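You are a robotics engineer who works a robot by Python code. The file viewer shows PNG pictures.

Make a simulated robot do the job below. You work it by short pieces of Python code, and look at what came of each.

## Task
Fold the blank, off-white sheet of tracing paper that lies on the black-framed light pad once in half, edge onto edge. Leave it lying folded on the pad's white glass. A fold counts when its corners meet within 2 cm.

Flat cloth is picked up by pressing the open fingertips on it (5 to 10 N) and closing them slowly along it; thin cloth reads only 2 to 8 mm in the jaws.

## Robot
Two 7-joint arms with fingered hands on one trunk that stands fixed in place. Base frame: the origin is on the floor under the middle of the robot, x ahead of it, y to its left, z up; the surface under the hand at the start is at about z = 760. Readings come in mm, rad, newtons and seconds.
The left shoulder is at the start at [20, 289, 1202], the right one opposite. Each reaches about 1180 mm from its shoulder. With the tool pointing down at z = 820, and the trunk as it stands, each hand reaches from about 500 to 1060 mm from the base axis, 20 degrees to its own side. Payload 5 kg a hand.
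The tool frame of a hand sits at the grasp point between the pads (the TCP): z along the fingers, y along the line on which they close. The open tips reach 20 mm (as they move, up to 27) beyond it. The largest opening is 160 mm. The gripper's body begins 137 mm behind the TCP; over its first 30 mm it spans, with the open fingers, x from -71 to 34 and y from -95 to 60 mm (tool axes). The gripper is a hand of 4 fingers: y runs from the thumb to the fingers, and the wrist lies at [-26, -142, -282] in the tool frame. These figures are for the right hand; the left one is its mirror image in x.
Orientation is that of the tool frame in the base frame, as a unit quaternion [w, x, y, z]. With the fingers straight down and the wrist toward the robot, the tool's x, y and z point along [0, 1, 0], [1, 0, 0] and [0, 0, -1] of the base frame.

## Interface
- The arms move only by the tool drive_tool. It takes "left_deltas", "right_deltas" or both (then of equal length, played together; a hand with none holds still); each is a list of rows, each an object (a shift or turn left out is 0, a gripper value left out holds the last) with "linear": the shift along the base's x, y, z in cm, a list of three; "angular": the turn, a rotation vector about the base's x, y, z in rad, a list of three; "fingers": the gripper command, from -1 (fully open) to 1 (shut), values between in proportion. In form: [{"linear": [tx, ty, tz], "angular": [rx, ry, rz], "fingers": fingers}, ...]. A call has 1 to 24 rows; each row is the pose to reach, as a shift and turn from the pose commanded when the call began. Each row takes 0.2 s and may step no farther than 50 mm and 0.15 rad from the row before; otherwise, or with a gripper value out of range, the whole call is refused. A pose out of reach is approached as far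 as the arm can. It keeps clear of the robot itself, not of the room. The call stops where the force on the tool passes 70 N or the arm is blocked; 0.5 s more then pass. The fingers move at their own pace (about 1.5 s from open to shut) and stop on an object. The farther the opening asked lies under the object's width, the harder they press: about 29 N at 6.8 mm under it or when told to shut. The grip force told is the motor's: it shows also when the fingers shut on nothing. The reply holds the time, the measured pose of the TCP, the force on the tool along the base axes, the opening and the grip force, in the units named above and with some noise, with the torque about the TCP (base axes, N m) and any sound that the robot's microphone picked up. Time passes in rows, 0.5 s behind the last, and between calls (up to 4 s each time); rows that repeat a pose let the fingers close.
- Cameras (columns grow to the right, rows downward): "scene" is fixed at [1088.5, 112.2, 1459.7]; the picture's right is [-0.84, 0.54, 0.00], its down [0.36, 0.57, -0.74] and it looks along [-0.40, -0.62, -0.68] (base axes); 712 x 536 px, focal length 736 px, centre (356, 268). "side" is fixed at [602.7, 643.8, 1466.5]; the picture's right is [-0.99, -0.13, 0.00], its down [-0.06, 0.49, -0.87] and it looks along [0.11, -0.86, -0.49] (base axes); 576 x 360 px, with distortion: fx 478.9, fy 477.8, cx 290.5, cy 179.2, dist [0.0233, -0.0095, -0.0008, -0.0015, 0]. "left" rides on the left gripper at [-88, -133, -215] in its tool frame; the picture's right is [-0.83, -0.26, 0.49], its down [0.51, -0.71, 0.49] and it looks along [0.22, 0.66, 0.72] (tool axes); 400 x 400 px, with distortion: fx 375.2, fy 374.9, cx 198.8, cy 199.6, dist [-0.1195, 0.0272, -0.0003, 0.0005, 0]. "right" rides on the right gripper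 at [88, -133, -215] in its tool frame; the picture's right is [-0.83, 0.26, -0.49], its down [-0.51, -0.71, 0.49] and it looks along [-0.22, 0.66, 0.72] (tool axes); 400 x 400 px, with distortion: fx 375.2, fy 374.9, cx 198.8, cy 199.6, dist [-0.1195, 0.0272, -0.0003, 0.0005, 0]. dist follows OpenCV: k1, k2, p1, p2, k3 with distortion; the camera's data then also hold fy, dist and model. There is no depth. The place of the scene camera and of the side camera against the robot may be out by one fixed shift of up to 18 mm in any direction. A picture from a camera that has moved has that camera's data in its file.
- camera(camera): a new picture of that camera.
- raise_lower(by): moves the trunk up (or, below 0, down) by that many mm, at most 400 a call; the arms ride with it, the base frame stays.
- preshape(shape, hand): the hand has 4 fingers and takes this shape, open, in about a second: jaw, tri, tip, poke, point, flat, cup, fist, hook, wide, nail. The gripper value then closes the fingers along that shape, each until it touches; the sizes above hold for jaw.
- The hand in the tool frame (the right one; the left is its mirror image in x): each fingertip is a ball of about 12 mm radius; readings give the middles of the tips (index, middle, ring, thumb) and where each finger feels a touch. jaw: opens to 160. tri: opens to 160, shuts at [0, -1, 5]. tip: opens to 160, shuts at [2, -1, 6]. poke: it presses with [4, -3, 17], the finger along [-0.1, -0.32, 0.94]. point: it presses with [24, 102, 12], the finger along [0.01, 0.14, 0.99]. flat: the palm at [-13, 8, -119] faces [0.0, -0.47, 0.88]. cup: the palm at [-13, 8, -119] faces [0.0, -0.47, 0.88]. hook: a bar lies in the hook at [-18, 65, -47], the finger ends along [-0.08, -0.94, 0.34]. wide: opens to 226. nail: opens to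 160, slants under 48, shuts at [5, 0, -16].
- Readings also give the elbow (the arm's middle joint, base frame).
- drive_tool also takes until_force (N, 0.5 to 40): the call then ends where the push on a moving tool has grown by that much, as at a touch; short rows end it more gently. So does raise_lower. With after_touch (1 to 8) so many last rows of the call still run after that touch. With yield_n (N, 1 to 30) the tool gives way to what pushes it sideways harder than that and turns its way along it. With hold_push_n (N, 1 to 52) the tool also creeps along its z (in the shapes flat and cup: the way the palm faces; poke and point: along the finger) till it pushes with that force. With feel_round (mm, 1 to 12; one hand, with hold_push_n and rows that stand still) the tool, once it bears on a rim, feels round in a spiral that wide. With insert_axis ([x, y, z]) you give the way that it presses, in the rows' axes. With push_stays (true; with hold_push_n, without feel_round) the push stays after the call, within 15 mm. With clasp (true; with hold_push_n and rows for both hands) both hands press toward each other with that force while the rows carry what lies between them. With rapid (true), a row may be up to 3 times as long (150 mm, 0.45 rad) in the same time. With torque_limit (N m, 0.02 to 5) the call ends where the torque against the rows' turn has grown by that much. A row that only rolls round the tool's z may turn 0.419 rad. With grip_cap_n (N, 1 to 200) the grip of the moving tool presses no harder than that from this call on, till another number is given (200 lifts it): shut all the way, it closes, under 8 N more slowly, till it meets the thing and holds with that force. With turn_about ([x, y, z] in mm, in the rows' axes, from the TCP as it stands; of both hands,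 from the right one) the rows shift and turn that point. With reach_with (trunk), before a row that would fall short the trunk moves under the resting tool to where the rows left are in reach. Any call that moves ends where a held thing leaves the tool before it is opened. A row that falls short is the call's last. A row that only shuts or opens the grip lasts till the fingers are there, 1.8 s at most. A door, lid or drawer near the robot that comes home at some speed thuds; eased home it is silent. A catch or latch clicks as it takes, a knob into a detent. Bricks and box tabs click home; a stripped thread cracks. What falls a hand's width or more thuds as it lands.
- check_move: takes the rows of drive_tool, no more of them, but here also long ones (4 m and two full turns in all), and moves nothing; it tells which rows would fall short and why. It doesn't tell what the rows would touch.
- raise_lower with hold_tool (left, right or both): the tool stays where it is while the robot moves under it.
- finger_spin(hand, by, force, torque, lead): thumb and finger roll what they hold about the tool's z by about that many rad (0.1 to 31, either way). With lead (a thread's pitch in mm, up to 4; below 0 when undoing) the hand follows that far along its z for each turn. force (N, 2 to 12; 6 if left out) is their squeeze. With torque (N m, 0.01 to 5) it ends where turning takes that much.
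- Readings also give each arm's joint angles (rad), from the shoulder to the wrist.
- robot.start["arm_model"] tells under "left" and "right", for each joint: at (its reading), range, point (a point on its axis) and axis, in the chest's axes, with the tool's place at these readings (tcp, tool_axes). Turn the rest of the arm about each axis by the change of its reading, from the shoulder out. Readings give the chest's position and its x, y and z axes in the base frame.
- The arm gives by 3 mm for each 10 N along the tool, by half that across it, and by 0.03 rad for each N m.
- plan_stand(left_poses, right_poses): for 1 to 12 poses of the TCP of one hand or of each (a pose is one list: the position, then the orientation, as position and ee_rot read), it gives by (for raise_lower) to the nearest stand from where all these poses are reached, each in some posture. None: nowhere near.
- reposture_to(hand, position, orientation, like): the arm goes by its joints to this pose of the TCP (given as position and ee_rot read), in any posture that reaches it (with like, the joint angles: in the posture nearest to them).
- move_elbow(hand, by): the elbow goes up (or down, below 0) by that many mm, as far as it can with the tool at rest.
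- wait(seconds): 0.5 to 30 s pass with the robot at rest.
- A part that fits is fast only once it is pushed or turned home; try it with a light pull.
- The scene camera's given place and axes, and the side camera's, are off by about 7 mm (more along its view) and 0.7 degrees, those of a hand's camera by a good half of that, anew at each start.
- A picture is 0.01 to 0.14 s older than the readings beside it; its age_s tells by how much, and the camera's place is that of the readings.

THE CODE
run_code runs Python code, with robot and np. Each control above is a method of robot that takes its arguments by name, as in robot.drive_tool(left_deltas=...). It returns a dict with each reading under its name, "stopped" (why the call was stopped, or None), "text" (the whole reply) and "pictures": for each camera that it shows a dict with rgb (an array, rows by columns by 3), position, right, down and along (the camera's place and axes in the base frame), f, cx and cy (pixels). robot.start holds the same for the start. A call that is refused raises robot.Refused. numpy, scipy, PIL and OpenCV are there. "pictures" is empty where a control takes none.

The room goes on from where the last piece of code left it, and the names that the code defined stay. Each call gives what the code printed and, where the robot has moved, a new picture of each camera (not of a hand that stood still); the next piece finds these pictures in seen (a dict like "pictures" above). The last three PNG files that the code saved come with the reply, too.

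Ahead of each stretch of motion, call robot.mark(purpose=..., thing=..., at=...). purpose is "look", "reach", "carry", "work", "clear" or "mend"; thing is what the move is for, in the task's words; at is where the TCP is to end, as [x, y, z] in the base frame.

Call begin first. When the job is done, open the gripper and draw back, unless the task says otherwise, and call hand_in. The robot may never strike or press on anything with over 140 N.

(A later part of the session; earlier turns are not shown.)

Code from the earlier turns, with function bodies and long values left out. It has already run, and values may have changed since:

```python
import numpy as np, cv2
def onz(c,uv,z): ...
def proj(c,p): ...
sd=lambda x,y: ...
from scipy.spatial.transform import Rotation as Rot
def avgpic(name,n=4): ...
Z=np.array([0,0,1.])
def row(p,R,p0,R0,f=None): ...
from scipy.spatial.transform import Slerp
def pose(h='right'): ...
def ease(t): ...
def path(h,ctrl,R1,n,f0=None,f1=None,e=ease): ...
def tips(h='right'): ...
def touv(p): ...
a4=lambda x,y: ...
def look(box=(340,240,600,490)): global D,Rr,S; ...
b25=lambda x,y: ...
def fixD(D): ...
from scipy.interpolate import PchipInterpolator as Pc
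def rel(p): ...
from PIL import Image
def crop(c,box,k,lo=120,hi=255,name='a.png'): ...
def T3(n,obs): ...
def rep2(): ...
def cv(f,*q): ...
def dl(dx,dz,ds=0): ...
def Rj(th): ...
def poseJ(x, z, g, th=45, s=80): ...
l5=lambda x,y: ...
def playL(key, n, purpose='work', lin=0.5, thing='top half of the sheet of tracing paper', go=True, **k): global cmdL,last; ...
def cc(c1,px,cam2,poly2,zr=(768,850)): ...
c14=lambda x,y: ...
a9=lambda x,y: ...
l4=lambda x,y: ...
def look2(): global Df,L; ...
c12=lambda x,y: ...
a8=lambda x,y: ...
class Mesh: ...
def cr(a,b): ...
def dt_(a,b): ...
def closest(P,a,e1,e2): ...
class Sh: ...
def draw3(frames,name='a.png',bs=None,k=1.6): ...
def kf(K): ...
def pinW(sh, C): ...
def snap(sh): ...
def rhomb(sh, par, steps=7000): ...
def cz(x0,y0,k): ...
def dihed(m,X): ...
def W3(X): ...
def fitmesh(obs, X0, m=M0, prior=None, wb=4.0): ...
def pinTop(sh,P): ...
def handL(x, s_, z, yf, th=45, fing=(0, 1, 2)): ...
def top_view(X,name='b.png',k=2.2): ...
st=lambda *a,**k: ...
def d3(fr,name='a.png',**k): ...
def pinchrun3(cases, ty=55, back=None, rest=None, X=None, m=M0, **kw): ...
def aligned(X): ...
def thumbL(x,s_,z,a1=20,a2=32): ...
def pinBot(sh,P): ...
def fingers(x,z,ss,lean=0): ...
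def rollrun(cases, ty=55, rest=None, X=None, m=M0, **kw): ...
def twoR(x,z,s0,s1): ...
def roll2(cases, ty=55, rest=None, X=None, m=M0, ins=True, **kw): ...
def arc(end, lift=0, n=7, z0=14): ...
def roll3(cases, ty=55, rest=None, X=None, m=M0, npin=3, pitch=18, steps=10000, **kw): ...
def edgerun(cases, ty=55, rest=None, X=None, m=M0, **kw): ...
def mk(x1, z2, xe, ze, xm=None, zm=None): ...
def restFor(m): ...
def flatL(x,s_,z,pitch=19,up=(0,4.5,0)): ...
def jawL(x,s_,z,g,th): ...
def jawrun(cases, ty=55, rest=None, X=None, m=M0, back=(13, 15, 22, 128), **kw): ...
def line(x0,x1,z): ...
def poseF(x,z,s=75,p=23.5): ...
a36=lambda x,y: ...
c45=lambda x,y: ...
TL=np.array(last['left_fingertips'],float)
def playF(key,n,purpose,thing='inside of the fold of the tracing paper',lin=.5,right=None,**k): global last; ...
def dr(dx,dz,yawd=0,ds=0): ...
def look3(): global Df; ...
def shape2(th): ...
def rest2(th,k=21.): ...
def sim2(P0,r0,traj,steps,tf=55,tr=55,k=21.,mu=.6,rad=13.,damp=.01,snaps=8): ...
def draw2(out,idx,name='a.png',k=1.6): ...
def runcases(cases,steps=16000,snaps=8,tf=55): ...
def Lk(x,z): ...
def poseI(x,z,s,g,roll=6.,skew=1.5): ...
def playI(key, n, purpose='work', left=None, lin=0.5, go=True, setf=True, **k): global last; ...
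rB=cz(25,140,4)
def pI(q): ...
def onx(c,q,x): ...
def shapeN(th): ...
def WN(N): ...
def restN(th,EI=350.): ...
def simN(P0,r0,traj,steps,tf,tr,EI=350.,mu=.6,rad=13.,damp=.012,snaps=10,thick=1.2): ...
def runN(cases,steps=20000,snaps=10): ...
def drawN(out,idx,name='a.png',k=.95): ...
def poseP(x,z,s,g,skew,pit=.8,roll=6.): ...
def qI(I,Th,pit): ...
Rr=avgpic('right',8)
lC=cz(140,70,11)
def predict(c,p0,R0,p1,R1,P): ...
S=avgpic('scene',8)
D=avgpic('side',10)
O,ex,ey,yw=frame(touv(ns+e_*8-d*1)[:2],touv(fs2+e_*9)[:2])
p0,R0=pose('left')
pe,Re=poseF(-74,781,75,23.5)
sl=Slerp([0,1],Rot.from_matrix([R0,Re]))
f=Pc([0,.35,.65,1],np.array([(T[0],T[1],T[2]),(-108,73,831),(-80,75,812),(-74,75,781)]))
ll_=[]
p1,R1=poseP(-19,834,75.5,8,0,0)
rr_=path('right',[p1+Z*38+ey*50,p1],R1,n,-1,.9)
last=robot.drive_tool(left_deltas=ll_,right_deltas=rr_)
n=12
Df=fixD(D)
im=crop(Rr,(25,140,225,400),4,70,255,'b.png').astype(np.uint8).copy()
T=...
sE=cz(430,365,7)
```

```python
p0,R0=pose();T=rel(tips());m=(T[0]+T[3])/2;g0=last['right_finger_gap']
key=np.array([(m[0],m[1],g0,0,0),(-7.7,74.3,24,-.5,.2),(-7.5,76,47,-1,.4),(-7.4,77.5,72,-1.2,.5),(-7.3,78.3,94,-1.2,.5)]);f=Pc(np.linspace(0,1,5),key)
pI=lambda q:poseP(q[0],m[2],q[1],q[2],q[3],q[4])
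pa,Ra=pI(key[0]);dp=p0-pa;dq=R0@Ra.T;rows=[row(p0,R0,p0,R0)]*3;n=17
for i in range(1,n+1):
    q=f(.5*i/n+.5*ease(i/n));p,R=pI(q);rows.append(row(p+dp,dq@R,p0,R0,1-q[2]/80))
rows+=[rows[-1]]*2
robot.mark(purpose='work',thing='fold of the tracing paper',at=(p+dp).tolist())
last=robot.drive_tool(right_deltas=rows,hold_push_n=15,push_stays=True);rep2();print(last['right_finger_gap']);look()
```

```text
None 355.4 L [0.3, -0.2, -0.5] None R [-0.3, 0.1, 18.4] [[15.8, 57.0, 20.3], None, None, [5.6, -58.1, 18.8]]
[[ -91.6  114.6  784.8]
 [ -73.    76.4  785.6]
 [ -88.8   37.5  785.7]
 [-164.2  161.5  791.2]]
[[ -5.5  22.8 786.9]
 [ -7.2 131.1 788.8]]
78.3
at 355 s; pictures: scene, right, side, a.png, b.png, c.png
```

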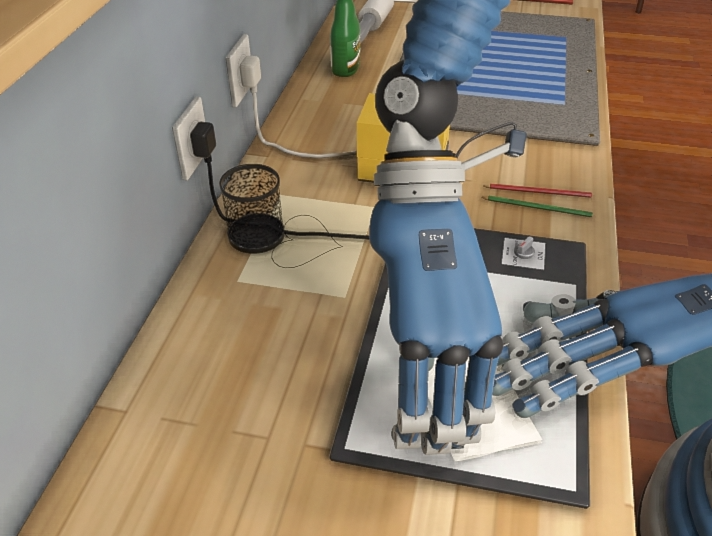

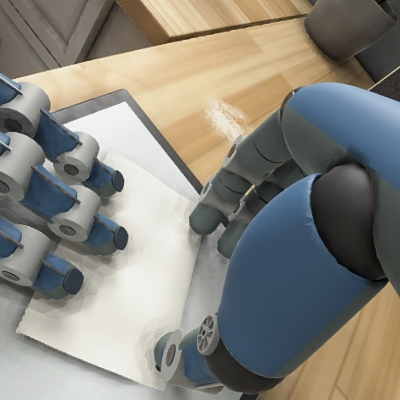

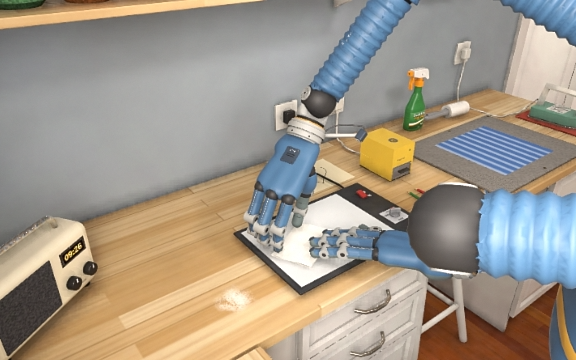

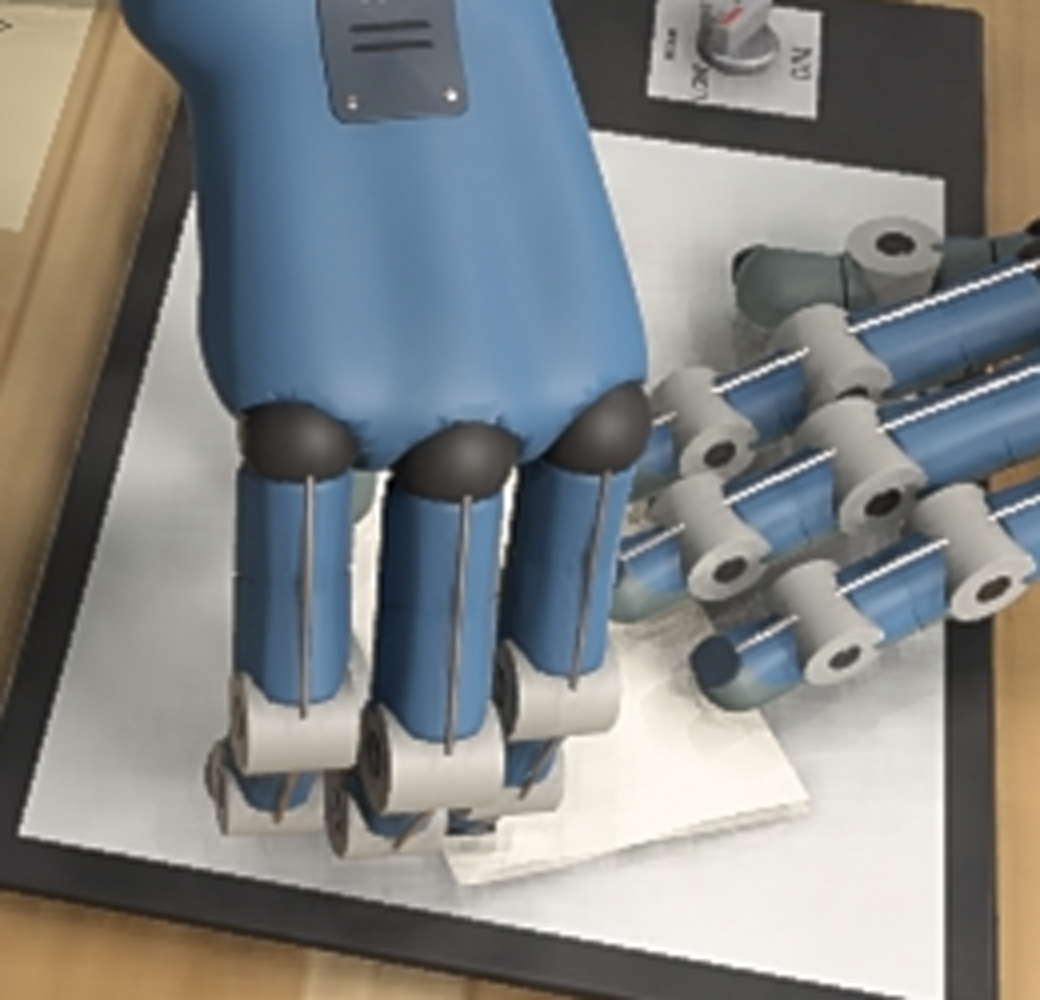

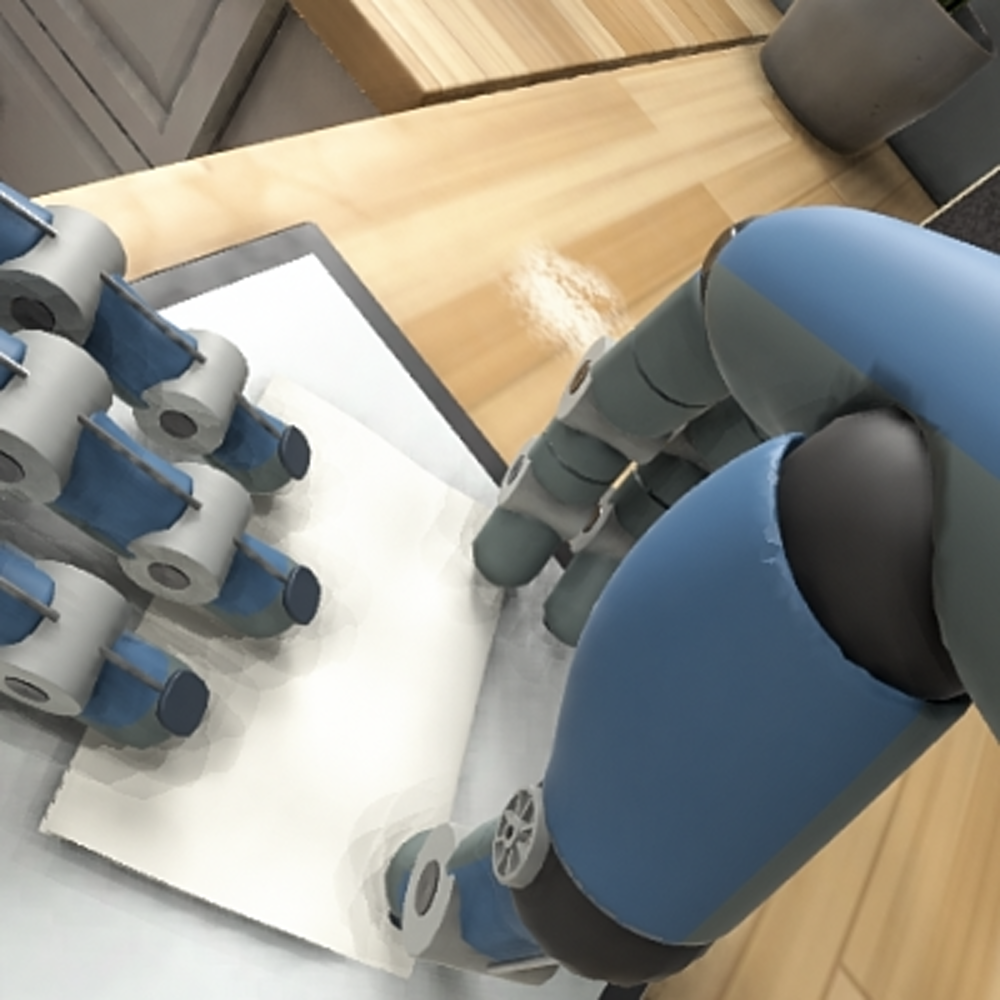

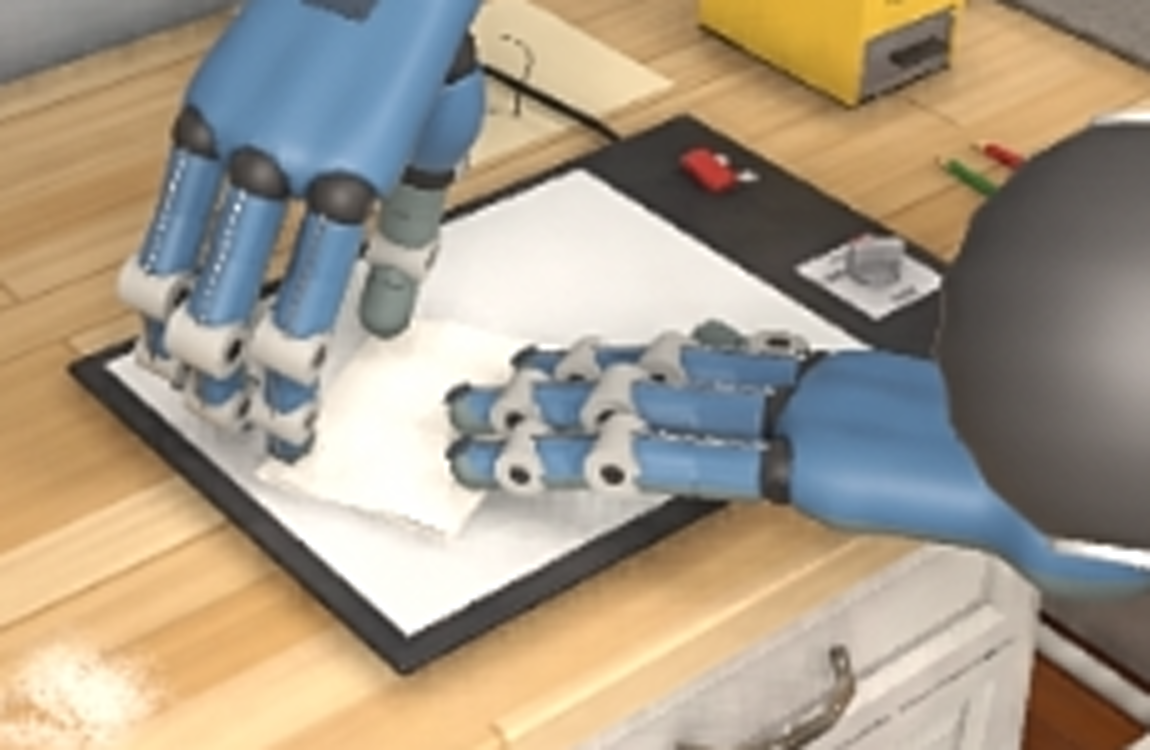

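```python
r_=robot.camera(camera='right');print(r_['text'][:1500])
print(rel(onz(S,a4(462,885),775)),rel(onz(Rr,b25(408,975),774)))
```

```text
taken
[[  2.7   2.1 775. ]] [[ -4.1 150.8 774. ]]
at 355 s; pictures: none, as the robot has not moved
```

```python
p0,R0=pose();T=rel(tips());m=(T[0]+T[3])/2
qa=np.array([m[0],m[1],82,-.9,.5]);qb=np.array([m[0]-.3,m[1]-.5,100,-2.2,.5]);pI=lambda q:poseP(q[0],m[2],q[1],q[2],q[3],q[4])
pa,Ra=pI(qa);dp=p0-pa;dq=R0@Ra.T;rows=[];n=6
for i in range(1,n+1):
    t=ease(i/n);p,R=pI(qa+(qb-qa)*t);rows.append(row(p+dp,dq@R,p0,R0,1-(94+7*min(1,2*t))/80))
rows+=[rows[-1]]*3
robot.mark(purpose='work',thing='fold of the tracing paper',at=(p+dp).tolist())
last=robot.drive_tool(right_deltas=rows,hold_push_n=11,push_stays=True);rep2();print(last['right_finger_gap']);look()
```

```text
None 358.8 L [-0.4, -0.1, 0.0] None R [1.4, 1.4, 10.2] [[17.3, 59.4, 19.6], None, None, [6.4, -59.7, 19.8]]
[[ -91.2  114.2  785.7]
 [ -72.6   76.1  786.5]
 [ -88.4   37.1  786.5]
 [-163.8  161.2  792. ]]
[[ -4.3  20.1 788.2]
 [ -5.3 130.1 789.4]]
82.2
at 359 s; pictures: scene, right, side, a.png, b.png, c.png
```

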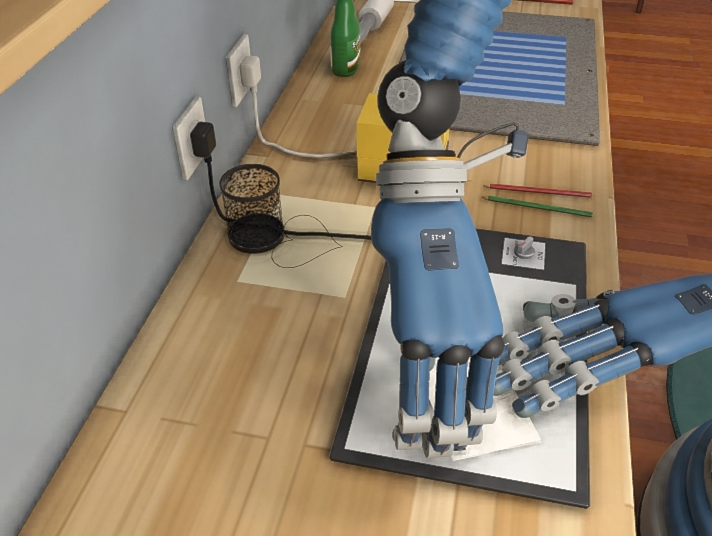

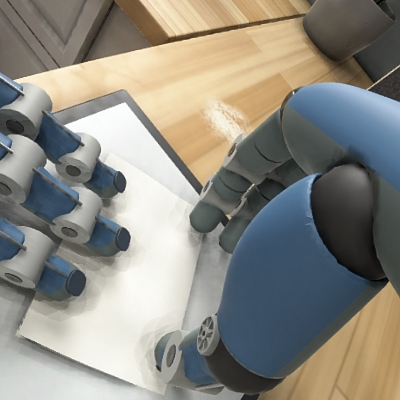

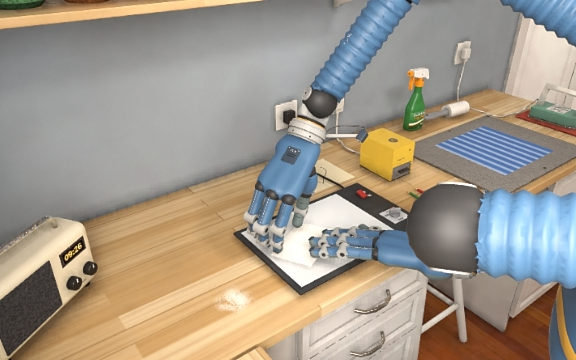

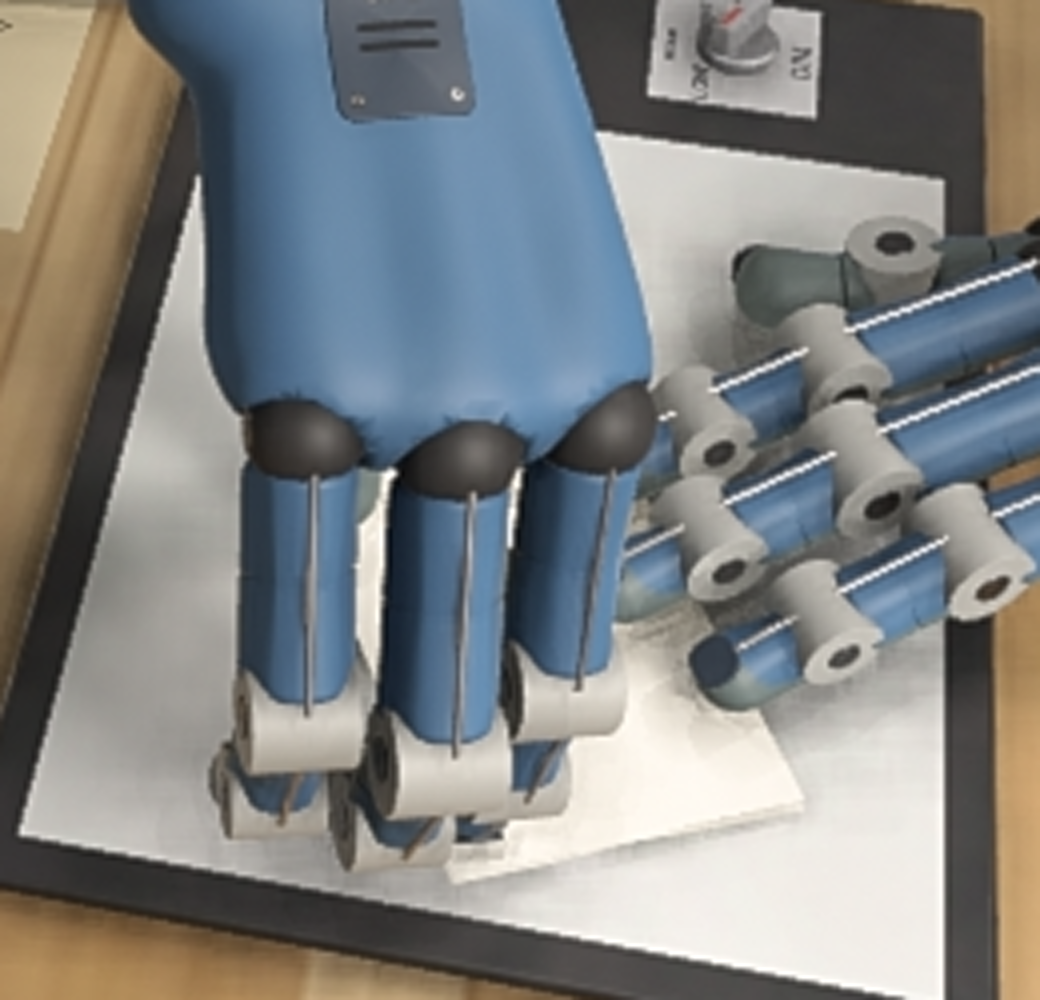

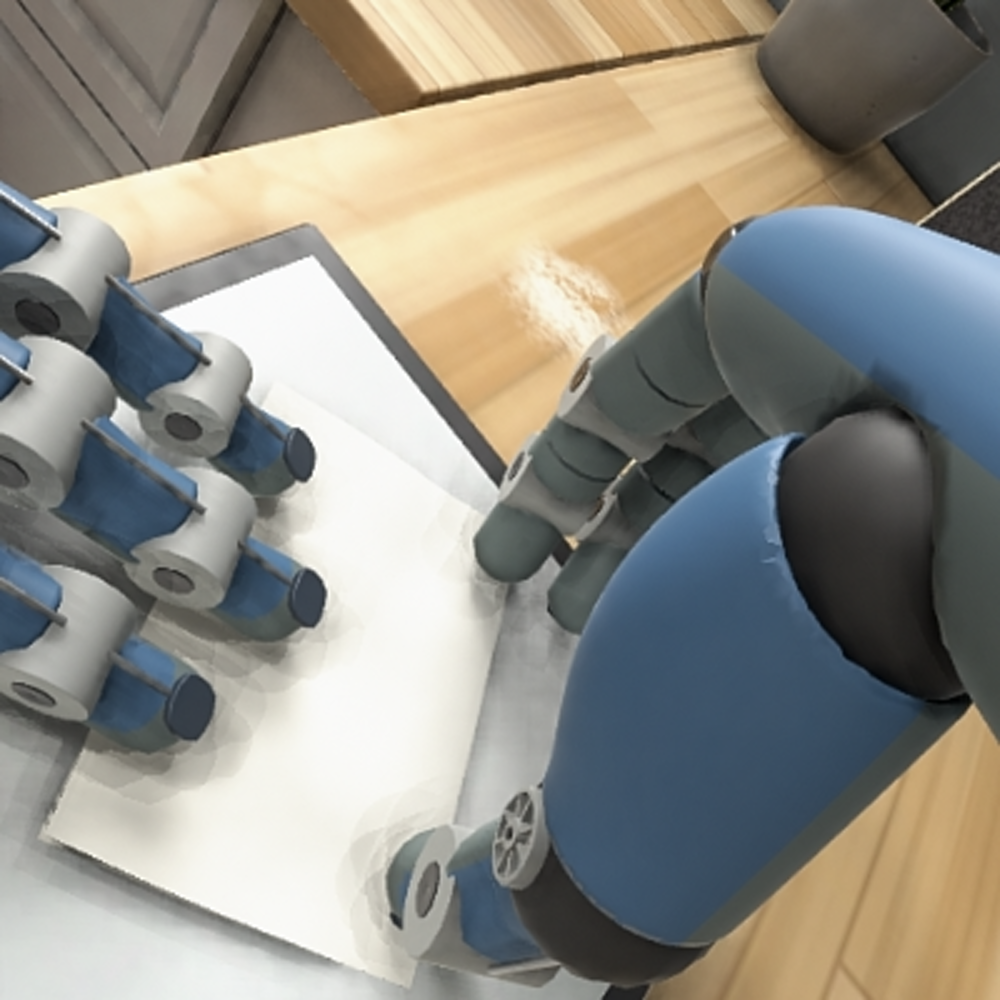

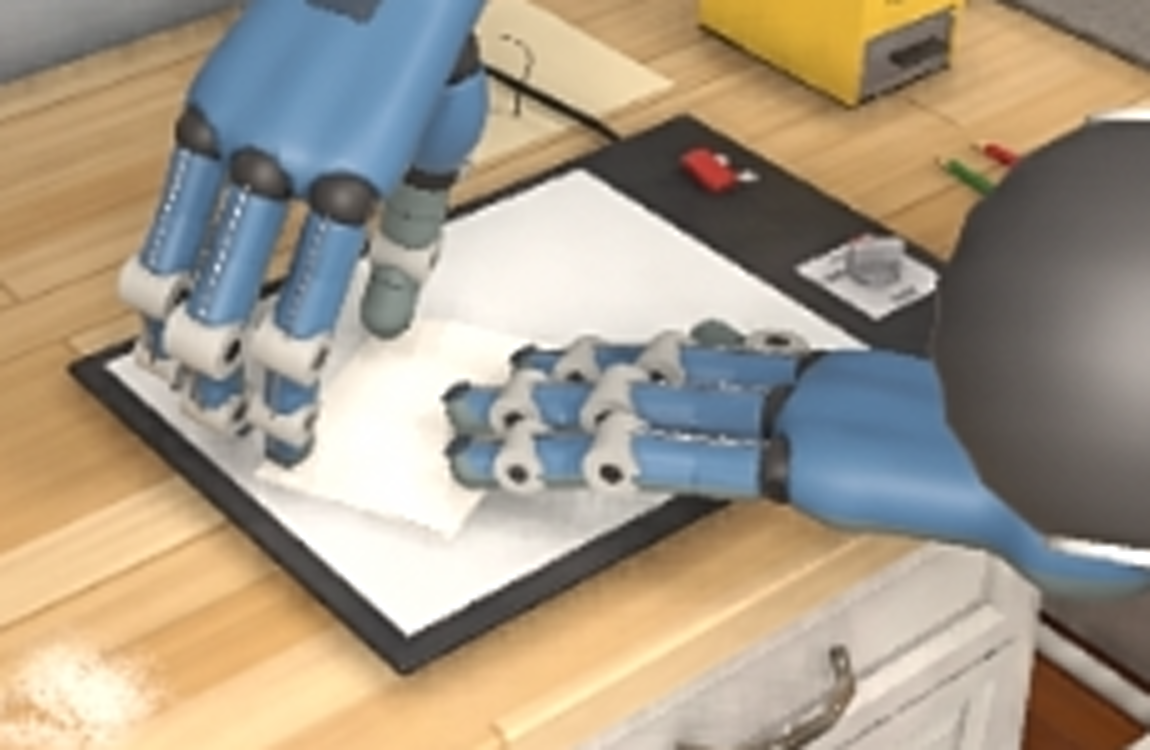

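```python
print(last['right_gripper_force'],np.round(touv(onz(S,a4(455,884),774)),1))
f=1-85/80
zr=[0,0,2.5,6,11,18,25,30];zl=[0,0,0,.5,2,6,12,17]
robot.mark(purpose='clear',thing='fold of the tracing paper',at=(pose()[0]+Z*27).tolist())
last=robot.drive_tool(right_deltas=[dict(dr(0,z),fingers=f) for z in zr],left_deltas=[dl(-z*.15,z) for z in zl]);rep2();print(last['right_finger_gap'])
look()
```

```text
1.6 [394.  683.1 774. ]
None 361.2 L [-0.7, 0.1, -0.7] None R [0.8, -0.5, 0.6] None
[[ -94.2  113.8  803.8]
 [ -75.7   75.7  804.6]
 [ -91.4   36.8  804.6]
 [-166.9  160.8  810.1]]
[[ -7.3  22.9 813.2]
 [ -9.8 135.  814.3]]
85.0
at 361 s; pictures: scene, right, left, side, a.png, b.png, c.png
```

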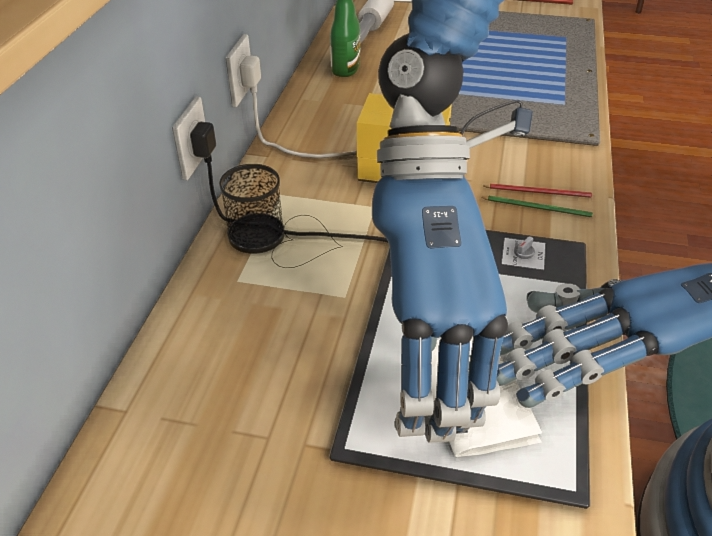

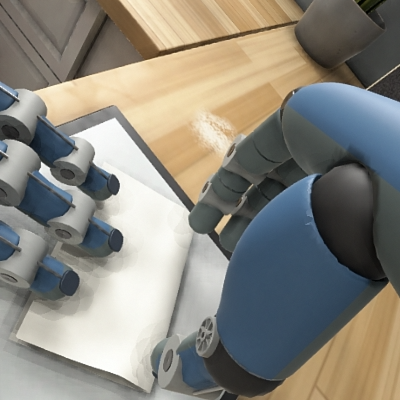

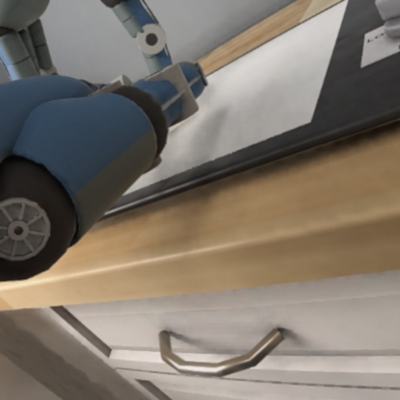

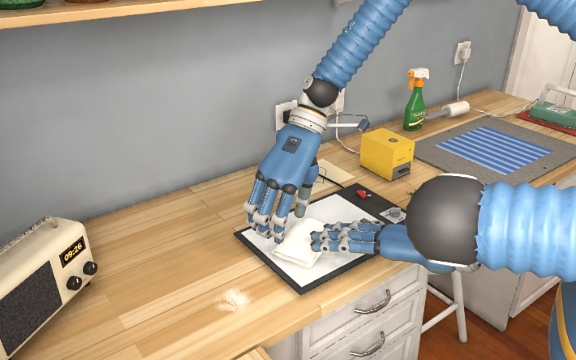

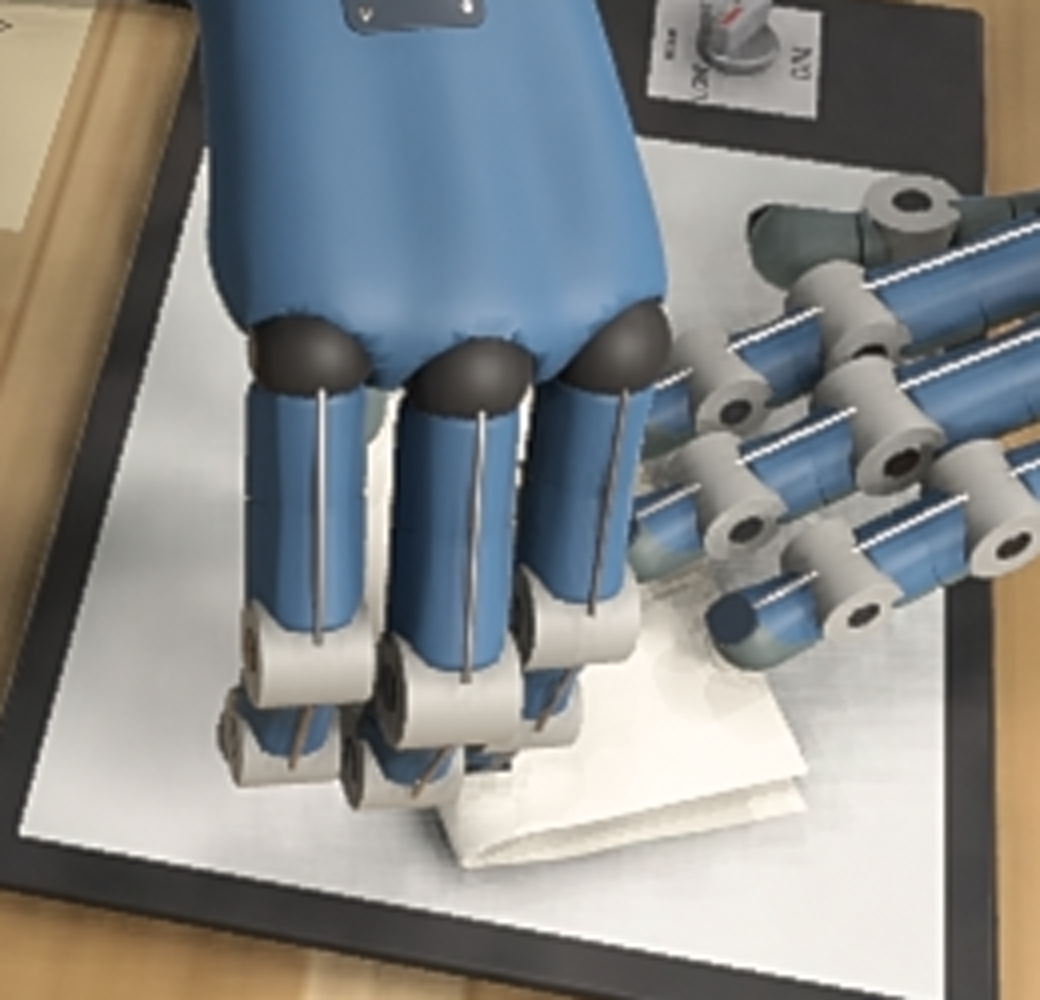

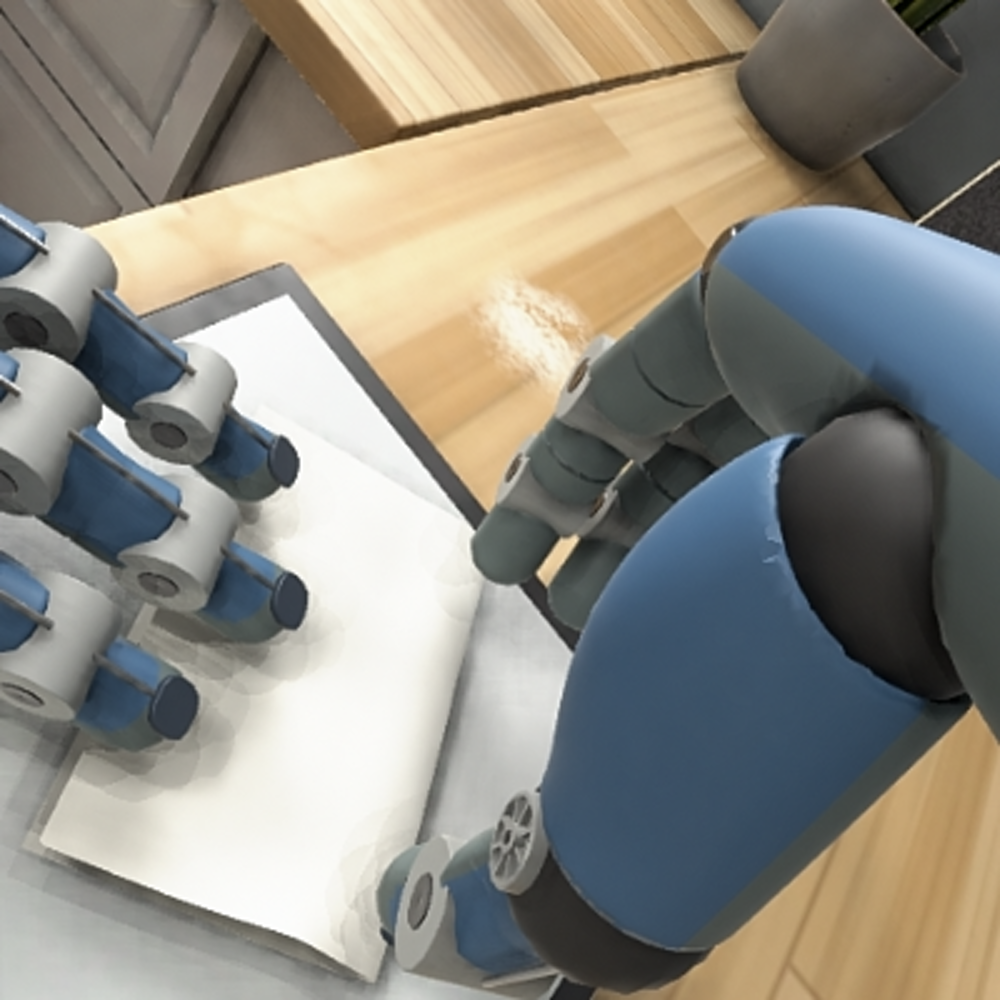

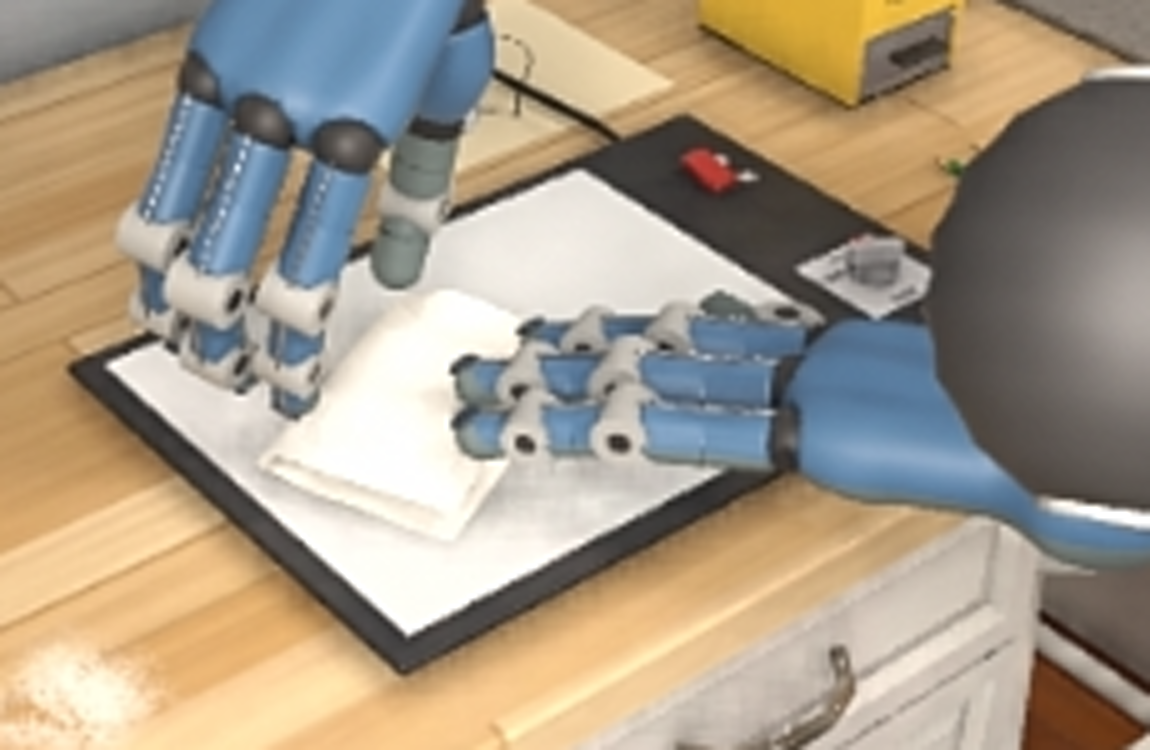

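```python
n=12;p0,R0=pose();p1=p0+ey*165+ex*25+Z*62
rr_=path('right',[p0+Z*62,p0+Z*62+ey*60+ex*15,p1],R0,n,1-85/80,-1)
ll_=[dl(-60*ease(i/n)**1.6,33*ease(min(1,i/8))) for i in range(1,n+1)]
robot.mark(purpose='clear',thing='sheet of tracing paper',at=p1.tolist())
last=robot.drive_tool(right_deltas=rr_,left_deltas=ll_);rep2()
S=avgpic('scene',8);D=avgpic('side',8);Df=fixD(D);Rr=avgpic('right',8);Lr=avgpic('left',8)
crop(S,(405,315,565,470),6,120,250,'a.png');crop(Lr,(140,70,230,165),11,90,240,'c.png')
q=proj(Rr,O-ex*102+ey*150+Z*785)[0];bx=(max(0,int(q[0]-25)),int(q[1]-40),int(q[0]+115),int(q[1]+70));print(bx);crop(Rr,bx,8,80,240,'b.png')
```

```text
None 364.7 L [-0.9, 0.4, 0.2] None R [0.3, -0.3, 0.3] None
[[-154.7  115.   834.8]
 [-136.1   76.8  835.6]
 [-151.9   37.9  835.6]
 [-227.3  161.9  841.1]]
[[ 22.1 152.9 876.1]
 [ 12.9 337.4 876.7]]
(26, 126, 166, 236)
at 366 s; pictures: scene, right, left, side, a.png, c.png, b.png
```

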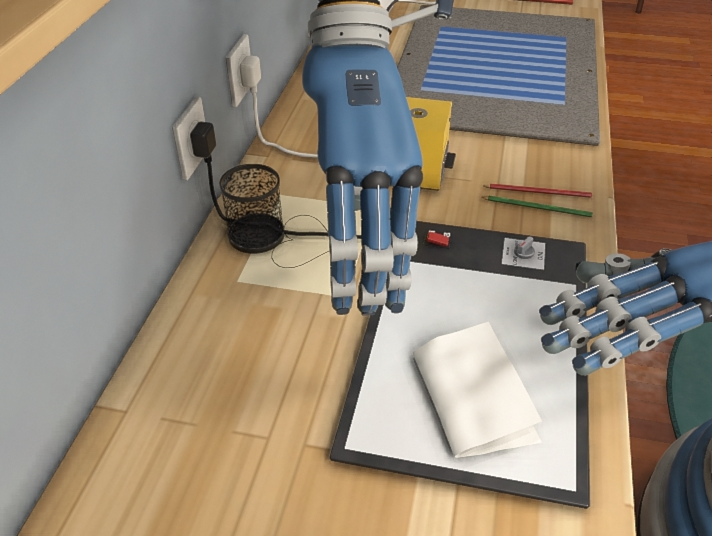

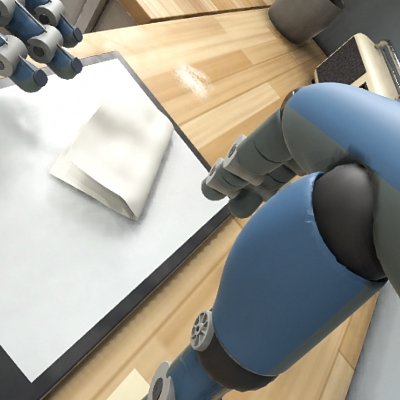

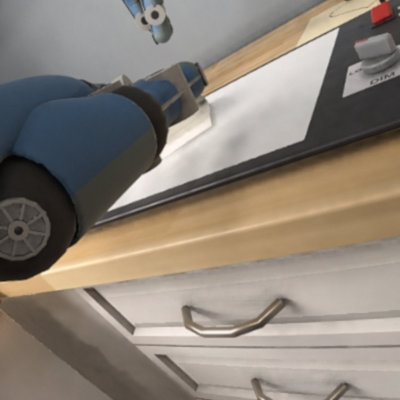

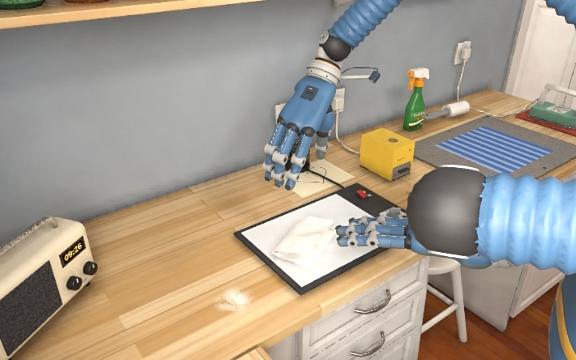

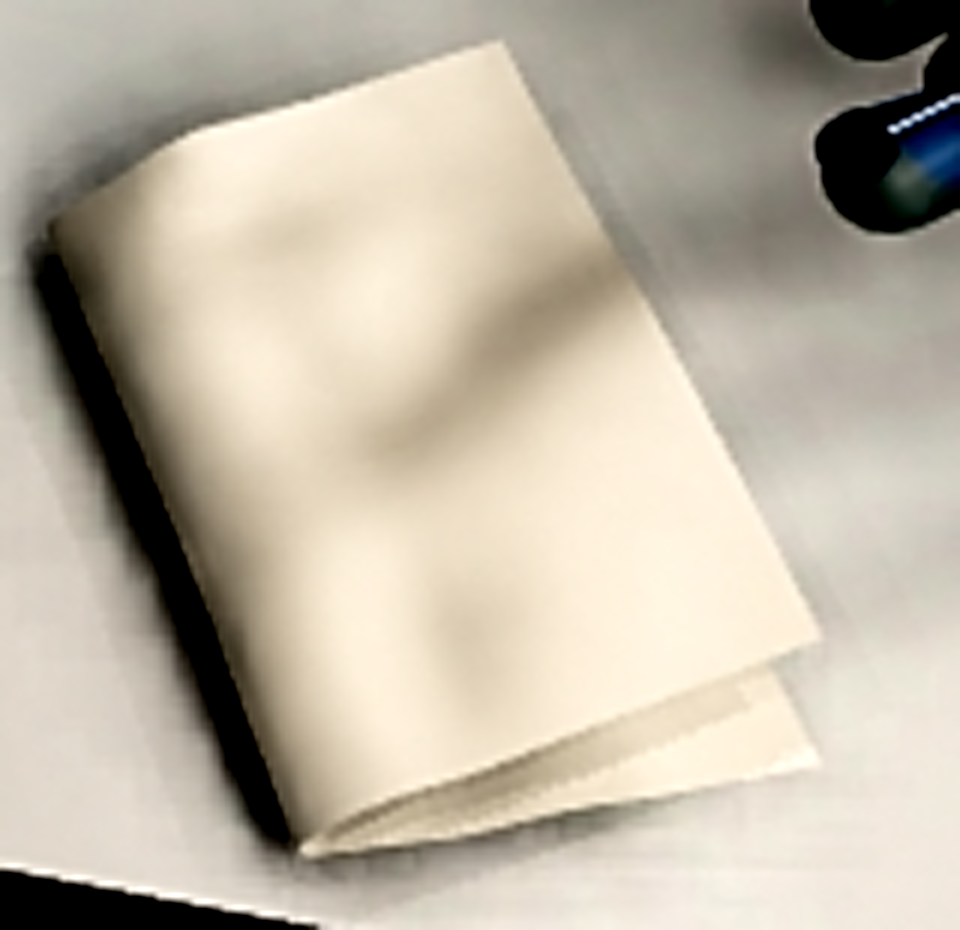

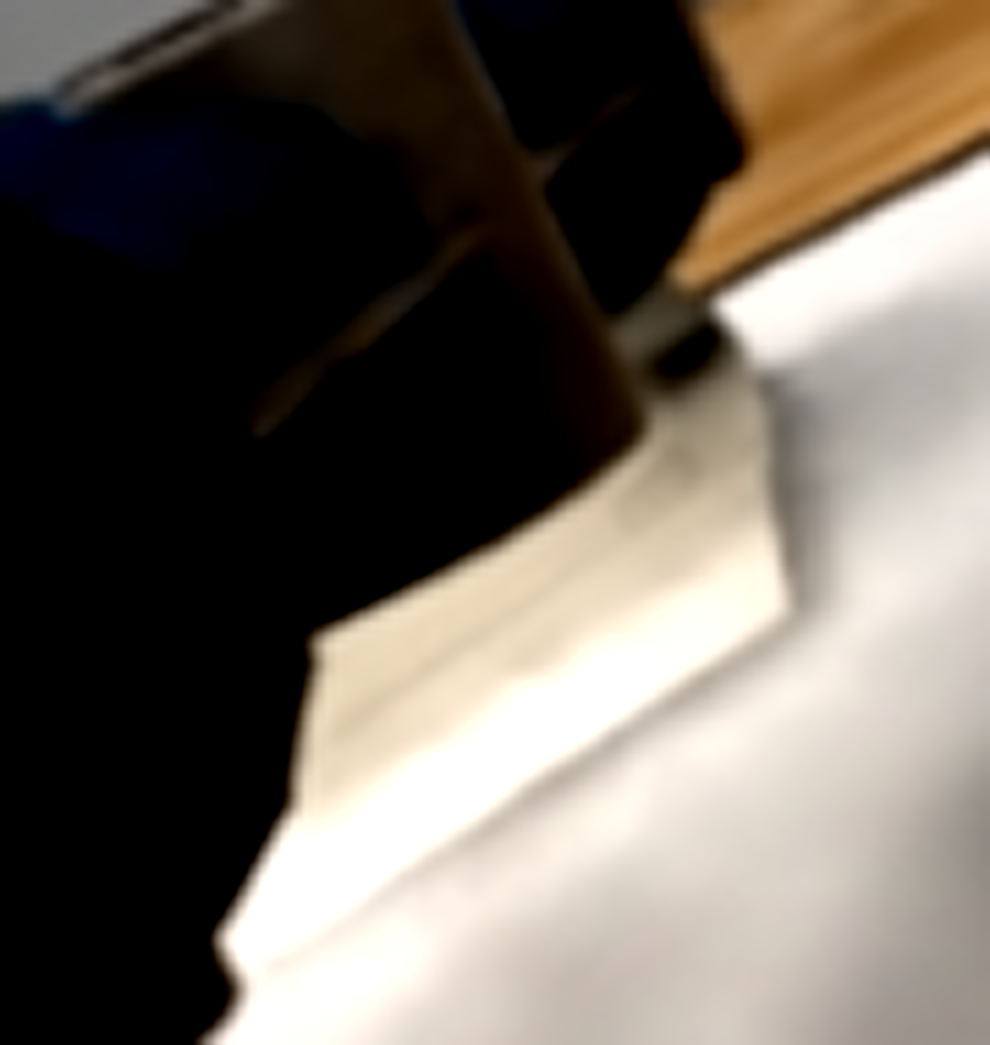

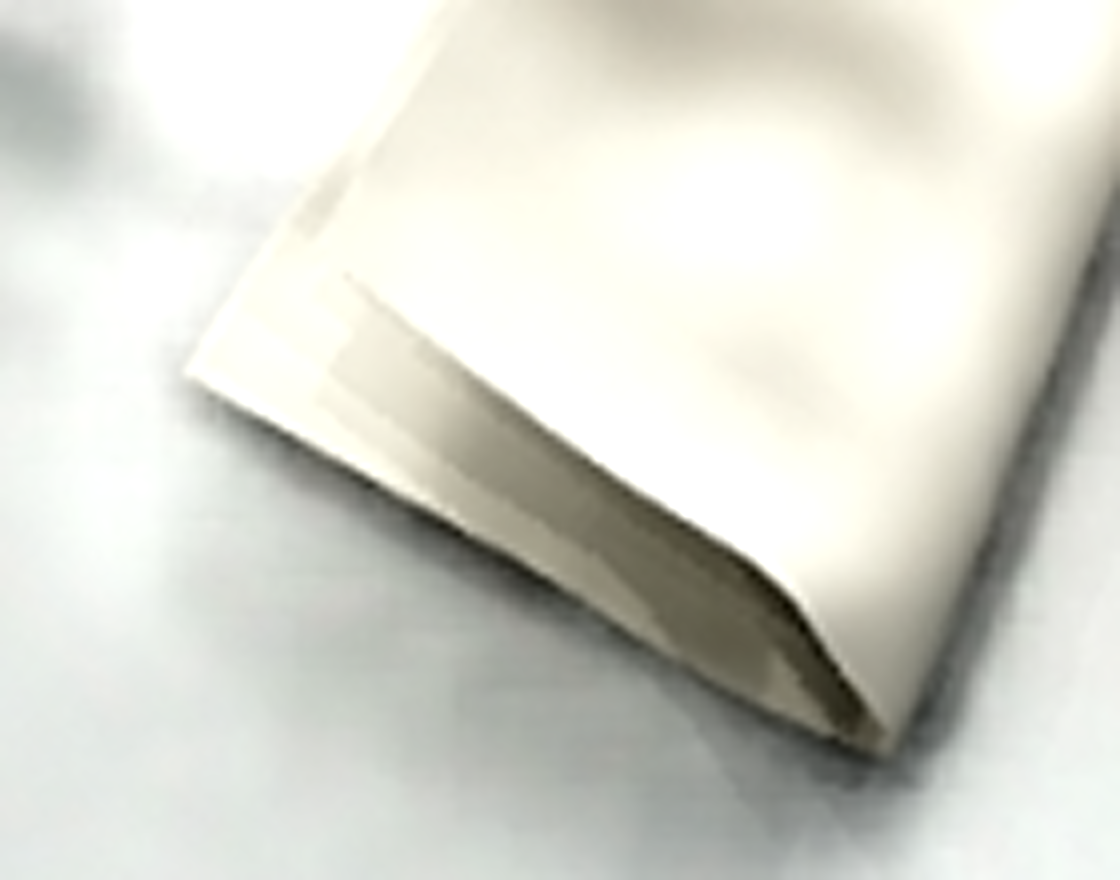

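```python
sF=cz(405,315,6);rF=cz(26,126,8)
crop(D,(262,205,347,275),12,170,255,'c.png');crop(Rr,(40,90,185,230),7,130,255,'b.png');crop(S,(440,400,555,465),9,130,250,'a.png')
T3('far top',[(S,sF((499,40))),(Rr,rF((305,243)))]);T3('far bot',[(Lr,lC((796,605))),(Rr,rF((185,372)))])
T3('far spine',[(S,sF((48,230))),(Rr,rF((889,754)))]);T3('far B',[(S,sF((195,132))),(Rr,rF((775,578)))])
```

```text
far top [-98.1 151.5 809.7] [0.6 0.6]
far bot [-101.8  147.8  773.1] [1. 1.]
far spine [ -5.1 154.9 779.1] [0.4 0.4]
far B [-33.4 154.1 800.4] [1.2 1.2]
at 366 s; pictures: c.png, b.png, a.png
```

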